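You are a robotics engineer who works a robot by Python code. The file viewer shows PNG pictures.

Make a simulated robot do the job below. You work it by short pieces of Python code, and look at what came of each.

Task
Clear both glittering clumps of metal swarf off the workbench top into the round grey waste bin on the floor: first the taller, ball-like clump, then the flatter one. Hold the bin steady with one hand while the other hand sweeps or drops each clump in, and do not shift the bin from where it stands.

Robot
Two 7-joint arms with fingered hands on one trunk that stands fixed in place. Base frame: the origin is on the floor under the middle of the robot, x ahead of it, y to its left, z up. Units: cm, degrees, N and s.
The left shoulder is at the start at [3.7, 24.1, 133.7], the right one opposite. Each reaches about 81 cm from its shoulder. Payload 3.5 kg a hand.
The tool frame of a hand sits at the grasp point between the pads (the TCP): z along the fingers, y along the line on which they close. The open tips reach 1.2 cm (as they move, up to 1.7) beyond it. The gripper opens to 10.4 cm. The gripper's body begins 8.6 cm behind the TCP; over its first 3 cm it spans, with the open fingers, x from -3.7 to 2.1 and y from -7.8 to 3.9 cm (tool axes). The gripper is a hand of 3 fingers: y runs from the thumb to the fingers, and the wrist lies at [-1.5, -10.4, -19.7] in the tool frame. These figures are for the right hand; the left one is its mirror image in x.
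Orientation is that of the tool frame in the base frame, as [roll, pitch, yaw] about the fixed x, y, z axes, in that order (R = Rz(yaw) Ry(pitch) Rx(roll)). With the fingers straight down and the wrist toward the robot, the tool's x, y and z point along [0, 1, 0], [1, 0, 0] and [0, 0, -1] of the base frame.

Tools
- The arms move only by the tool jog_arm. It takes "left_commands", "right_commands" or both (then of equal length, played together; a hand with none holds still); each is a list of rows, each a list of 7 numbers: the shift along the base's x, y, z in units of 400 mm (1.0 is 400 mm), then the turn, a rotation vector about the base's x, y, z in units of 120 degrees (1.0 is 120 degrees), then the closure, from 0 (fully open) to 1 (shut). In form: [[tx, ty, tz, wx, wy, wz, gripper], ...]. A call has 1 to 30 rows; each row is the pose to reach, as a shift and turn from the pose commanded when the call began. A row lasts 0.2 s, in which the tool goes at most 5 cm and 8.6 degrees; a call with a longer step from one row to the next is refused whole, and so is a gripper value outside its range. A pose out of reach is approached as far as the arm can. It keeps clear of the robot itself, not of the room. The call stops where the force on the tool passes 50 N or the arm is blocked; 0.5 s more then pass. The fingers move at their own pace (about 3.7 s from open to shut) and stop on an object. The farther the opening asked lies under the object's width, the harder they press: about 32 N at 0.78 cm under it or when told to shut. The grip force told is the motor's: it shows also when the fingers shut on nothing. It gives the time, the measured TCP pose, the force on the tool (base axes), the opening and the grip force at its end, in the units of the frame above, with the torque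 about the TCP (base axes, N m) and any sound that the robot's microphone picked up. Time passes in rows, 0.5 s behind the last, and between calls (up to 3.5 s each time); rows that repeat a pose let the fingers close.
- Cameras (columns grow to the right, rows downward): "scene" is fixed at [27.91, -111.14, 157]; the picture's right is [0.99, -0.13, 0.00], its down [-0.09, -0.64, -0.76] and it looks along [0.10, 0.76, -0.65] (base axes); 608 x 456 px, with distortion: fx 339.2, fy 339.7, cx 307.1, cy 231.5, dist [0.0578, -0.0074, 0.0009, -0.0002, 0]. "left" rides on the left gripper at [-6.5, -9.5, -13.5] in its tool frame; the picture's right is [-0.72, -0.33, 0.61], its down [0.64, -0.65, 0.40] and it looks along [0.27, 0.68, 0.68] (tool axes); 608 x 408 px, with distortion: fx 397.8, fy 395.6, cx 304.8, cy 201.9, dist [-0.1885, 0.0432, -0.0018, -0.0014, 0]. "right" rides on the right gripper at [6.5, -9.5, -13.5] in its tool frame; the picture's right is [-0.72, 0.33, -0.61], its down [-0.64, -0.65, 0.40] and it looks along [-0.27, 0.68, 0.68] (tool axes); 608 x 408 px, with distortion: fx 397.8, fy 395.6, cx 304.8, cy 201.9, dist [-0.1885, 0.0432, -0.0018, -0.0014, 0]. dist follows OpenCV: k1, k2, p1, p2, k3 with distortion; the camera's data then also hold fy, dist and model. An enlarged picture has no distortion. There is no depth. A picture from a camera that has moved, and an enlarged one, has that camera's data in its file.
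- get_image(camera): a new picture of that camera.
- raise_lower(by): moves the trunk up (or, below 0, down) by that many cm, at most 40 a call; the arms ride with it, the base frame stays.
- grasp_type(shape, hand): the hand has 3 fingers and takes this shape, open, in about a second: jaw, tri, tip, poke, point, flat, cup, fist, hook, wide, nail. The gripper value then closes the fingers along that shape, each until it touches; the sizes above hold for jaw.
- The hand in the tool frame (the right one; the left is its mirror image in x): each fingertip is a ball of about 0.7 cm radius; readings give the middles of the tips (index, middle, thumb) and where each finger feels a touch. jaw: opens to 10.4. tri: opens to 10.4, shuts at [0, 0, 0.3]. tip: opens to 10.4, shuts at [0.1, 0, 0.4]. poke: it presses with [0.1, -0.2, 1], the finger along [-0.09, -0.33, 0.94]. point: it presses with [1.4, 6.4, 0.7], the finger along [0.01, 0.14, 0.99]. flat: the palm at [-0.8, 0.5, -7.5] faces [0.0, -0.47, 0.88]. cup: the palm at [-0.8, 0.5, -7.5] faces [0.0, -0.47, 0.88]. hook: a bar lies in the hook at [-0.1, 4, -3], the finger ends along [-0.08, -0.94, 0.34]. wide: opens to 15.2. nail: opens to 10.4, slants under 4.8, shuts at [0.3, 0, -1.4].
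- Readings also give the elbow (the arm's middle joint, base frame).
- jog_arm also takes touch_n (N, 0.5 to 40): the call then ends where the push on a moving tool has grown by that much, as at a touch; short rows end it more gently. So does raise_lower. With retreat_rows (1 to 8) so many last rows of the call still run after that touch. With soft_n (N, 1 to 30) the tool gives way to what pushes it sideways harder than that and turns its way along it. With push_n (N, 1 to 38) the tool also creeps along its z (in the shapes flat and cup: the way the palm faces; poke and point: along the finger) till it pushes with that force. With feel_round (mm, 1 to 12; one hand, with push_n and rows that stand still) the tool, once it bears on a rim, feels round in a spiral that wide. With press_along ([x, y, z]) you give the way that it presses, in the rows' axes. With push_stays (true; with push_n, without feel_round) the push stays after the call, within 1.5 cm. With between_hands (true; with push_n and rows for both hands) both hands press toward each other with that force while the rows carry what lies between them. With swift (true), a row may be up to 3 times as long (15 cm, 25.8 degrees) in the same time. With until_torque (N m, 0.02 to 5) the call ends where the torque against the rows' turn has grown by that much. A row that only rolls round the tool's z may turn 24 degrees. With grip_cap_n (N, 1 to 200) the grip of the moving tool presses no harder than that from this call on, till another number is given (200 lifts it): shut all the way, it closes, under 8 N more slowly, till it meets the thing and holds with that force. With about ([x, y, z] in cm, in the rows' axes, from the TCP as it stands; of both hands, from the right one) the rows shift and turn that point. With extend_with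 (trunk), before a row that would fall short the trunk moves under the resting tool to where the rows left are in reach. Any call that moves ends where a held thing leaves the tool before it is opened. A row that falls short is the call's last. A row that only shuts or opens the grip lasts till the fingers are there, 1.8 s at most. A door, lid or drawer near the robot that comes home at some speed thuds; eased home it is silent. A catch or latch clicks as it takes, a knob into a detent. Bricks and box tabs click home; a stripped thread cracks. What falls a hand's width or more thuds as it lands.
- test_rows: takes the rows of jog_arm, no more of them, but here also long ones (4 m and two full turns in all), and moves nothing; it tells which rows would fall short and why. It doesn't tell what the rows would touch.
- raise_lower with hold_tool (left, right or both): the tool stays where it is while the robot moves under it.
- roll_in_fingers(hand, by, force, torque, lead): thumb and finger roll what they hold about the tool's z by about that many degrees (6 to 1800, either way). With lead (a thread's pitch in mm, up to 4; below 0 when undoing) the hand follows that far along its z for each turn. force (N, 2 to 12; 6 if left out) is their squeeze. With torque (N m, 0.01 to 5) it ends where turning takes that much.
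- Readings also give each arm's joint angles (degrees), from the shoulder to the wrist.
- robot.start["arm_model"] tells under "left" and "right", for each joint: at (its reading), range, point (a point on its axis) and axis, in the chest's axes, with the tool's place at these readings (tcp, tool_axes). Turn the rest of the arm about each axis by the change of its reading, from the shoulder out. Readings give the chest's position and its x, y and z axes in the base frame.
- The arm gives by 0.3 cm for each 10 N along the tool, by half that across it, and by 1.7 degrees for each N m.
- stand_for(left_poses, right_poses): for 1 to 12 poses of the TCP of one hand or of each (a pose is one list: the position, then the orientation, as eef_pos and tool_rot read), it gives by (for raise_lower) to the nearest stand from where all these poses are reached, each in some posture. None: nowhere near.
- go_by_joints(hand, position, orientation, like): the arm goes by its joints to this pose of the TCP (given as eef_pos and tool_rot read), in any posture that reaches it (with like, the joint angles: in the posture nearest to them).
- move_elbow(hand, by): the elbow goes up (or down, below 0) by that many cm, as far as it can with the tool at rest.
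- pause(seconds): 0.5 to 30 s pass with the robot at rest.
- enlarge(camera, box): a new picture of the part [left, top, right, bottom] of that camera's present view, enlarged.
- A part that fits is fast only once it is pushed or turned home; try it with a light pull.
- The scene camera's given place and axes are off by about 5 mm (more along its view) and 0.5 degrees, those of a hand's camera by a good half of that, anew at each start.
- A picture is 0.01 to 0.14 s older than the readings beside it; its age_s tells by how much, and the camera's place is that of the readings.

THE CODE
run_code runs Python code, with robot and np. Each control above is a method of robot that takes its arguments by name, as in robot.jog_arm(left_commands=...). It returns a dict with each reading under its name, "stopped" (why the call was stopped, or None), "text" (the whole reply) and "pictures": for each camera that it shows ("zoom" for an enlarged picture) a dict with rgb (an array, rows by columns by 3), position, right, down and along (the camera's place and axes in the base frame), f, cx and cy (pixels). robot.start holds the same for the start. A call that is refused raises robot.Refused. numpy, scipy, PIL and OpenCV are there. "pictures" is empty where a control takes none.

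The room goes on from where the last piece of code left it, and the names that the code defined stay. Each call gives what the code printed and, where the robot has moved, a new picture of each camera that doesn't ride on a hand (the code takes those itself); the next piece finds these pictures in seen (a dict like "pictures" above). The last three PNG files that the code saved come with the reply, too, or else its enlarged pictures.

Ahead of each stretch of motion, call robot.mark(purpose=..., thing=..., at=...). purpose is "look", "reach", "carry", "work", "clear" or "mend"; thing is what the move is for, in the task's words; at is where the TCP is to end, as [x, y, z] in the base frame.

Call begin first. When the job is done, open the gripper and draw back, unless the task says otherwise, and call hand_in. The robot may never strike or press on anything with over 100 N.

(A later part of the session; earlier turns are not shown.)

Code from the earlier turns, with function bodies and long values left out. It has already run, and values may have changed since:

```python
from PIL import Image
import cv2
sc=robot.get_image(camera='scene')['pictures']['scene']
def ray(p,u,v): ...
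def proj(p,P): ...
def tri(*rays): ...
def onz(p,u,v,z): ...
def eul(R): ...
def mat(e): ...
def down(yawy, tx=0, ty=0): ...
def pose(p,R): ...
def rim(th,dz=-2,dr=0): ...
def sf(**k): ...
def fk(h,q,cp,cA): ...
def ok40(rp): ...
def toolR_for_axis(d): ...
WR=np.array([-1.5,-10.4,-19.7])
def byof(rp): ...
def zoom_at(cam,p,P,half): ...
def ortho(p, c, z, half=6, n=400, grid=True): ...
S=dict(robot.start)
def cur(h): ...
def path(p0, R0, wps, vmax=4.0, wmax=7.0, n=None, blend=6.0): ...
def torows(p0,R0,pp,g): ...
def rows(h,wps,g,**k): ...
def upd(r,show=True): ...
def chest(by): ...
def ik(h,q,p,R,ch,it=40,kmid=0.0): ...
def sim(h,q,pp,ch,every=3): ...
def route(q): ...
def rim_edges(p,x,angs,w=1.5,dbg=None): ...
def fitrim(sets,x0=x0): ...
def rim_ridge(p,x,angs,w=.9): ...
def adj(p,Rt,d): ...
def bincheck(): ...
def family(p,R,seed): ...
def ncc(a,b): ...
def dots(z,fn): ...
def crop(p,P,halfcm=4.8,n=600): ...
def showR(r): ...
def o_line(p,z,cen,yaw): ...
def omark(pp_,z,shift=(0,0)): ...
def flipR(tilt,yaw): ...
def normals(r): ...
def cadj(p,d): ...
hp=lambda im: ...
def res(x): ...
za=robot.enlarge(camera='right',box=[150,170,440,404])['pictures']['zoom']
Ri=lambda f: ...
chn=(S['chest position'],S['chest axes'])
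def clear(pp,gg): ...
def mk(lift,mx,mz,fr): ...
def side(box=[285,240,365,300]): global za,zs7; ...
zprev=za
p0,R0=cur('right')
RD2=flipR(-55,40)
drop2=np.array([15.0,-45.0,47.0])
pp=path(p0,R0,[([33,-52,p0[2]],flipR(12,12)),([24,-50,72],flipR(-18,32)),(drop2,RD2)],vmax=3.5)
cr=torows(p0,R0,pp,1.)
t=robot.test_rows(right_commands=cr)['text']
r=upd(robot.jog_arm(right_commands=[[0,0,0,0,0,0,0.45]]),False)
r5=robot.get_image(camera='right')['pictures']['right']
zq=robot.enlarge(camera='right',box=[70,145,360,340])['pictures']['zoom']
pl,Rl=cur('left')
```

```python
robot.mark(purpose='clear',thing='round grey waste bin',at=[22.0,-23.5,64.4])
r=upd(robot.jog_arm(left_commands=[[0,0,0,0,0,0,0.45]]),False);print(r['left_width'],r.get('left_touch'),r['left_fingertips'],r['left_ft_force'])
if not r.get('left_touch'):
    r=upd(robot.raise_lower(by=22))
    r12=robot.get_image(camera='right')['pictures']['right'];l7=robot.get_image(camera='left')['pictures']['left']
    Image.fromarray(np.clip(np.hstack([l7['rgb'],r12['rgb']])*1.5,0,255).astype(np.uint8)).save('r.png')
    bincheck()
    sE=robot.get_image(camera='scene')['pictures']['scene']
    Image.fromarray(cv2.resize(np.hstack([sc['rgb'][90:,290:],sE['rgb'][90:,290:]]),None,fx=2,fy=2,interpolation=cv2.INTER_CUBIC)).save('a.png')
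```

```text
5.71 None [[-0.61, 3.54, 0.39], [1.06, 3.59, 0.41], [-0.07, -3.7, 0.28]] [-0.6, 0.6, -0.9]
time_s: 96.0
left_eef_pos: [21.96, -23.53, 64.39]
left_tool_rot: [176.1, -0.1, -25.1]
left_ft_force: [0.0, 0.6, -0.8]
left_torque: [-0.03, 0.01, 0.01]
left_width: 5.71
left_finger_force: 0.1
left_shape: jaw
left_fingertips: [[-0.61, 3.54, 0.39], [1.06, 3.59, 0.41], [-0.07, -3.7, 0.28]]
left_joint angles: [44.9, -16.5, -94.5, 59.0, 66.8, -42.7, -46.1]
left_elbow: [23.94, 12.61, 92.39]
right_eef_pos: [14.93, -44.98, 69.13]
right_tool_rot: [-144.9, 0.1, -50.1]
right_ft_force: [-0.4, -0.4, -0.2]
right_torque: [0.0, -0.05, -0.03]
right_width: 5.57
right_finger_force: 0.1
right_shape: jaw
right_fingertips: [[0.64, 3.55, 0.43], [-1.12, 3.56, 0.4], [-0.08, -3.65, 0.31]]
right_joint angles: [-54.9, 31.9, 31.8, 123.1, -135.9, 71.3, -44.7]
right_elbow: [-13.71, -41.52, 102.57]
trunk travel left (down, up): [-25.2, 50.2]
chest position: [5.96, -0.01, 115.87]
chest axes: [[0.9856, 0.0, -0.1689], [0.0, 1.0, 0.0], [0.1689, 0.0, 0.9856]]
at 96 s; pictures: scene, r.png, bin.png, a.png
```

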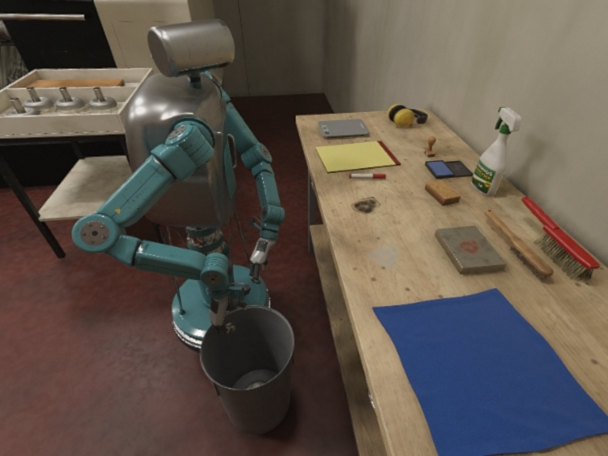

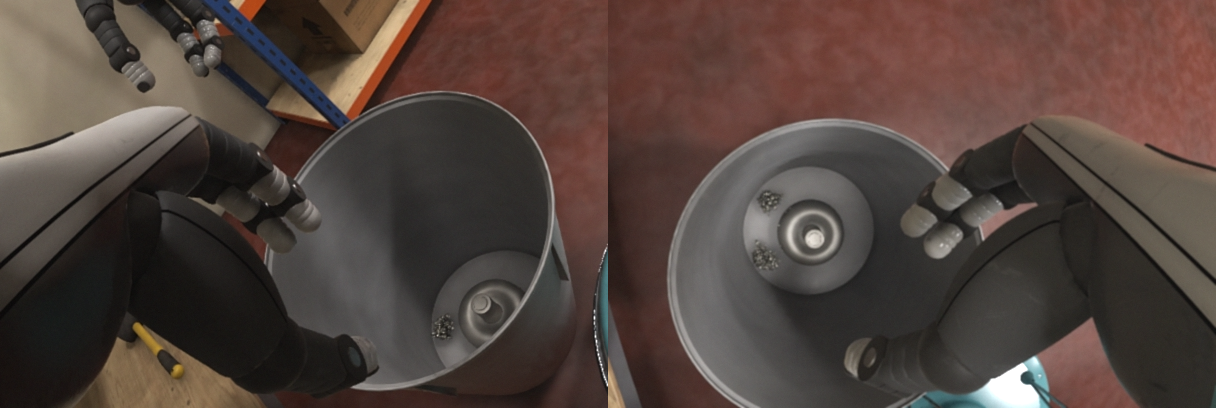

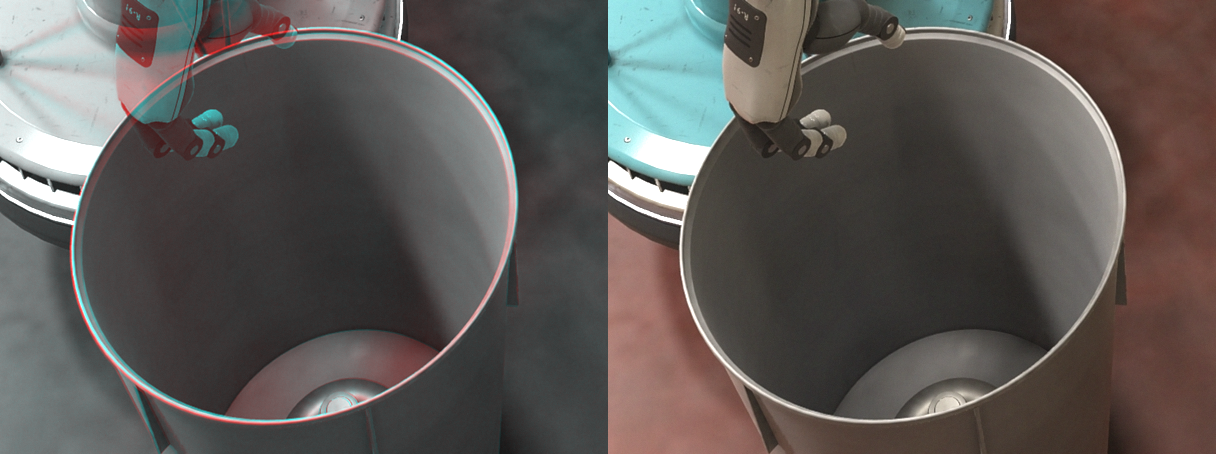

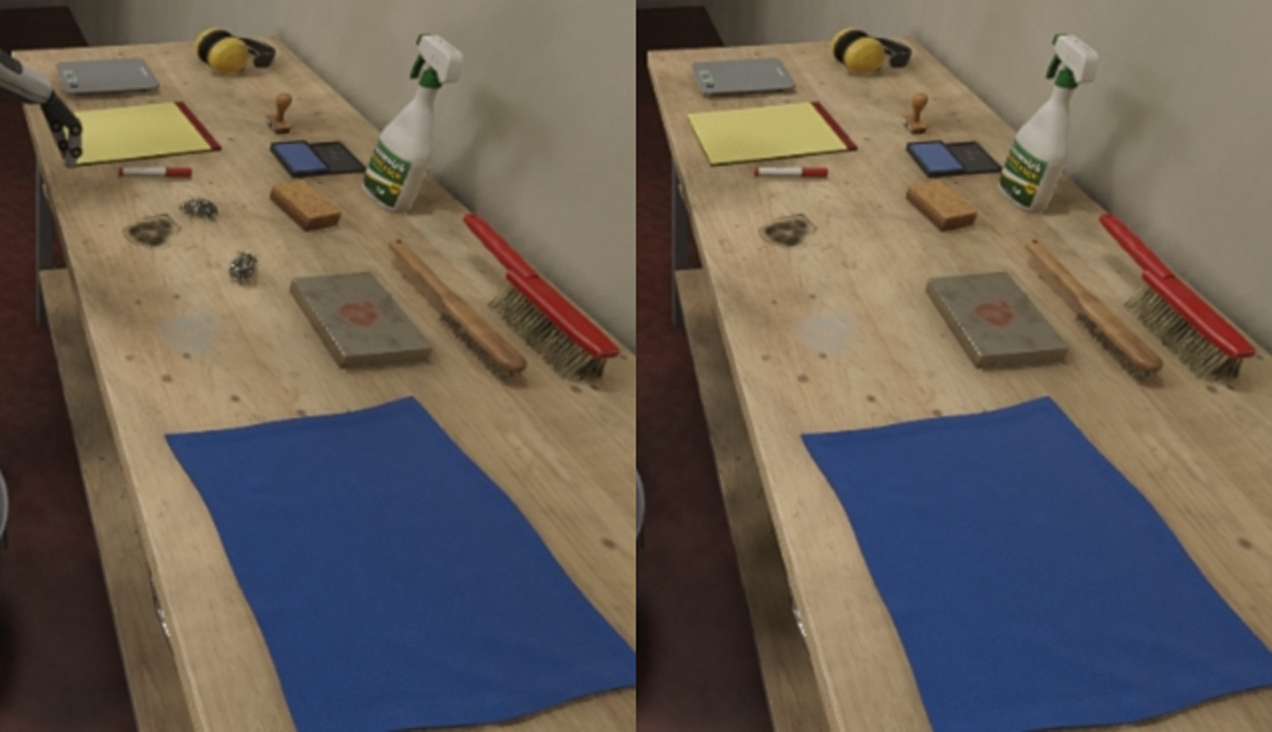

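Request:
hand_in()

```text
Handed in.
```

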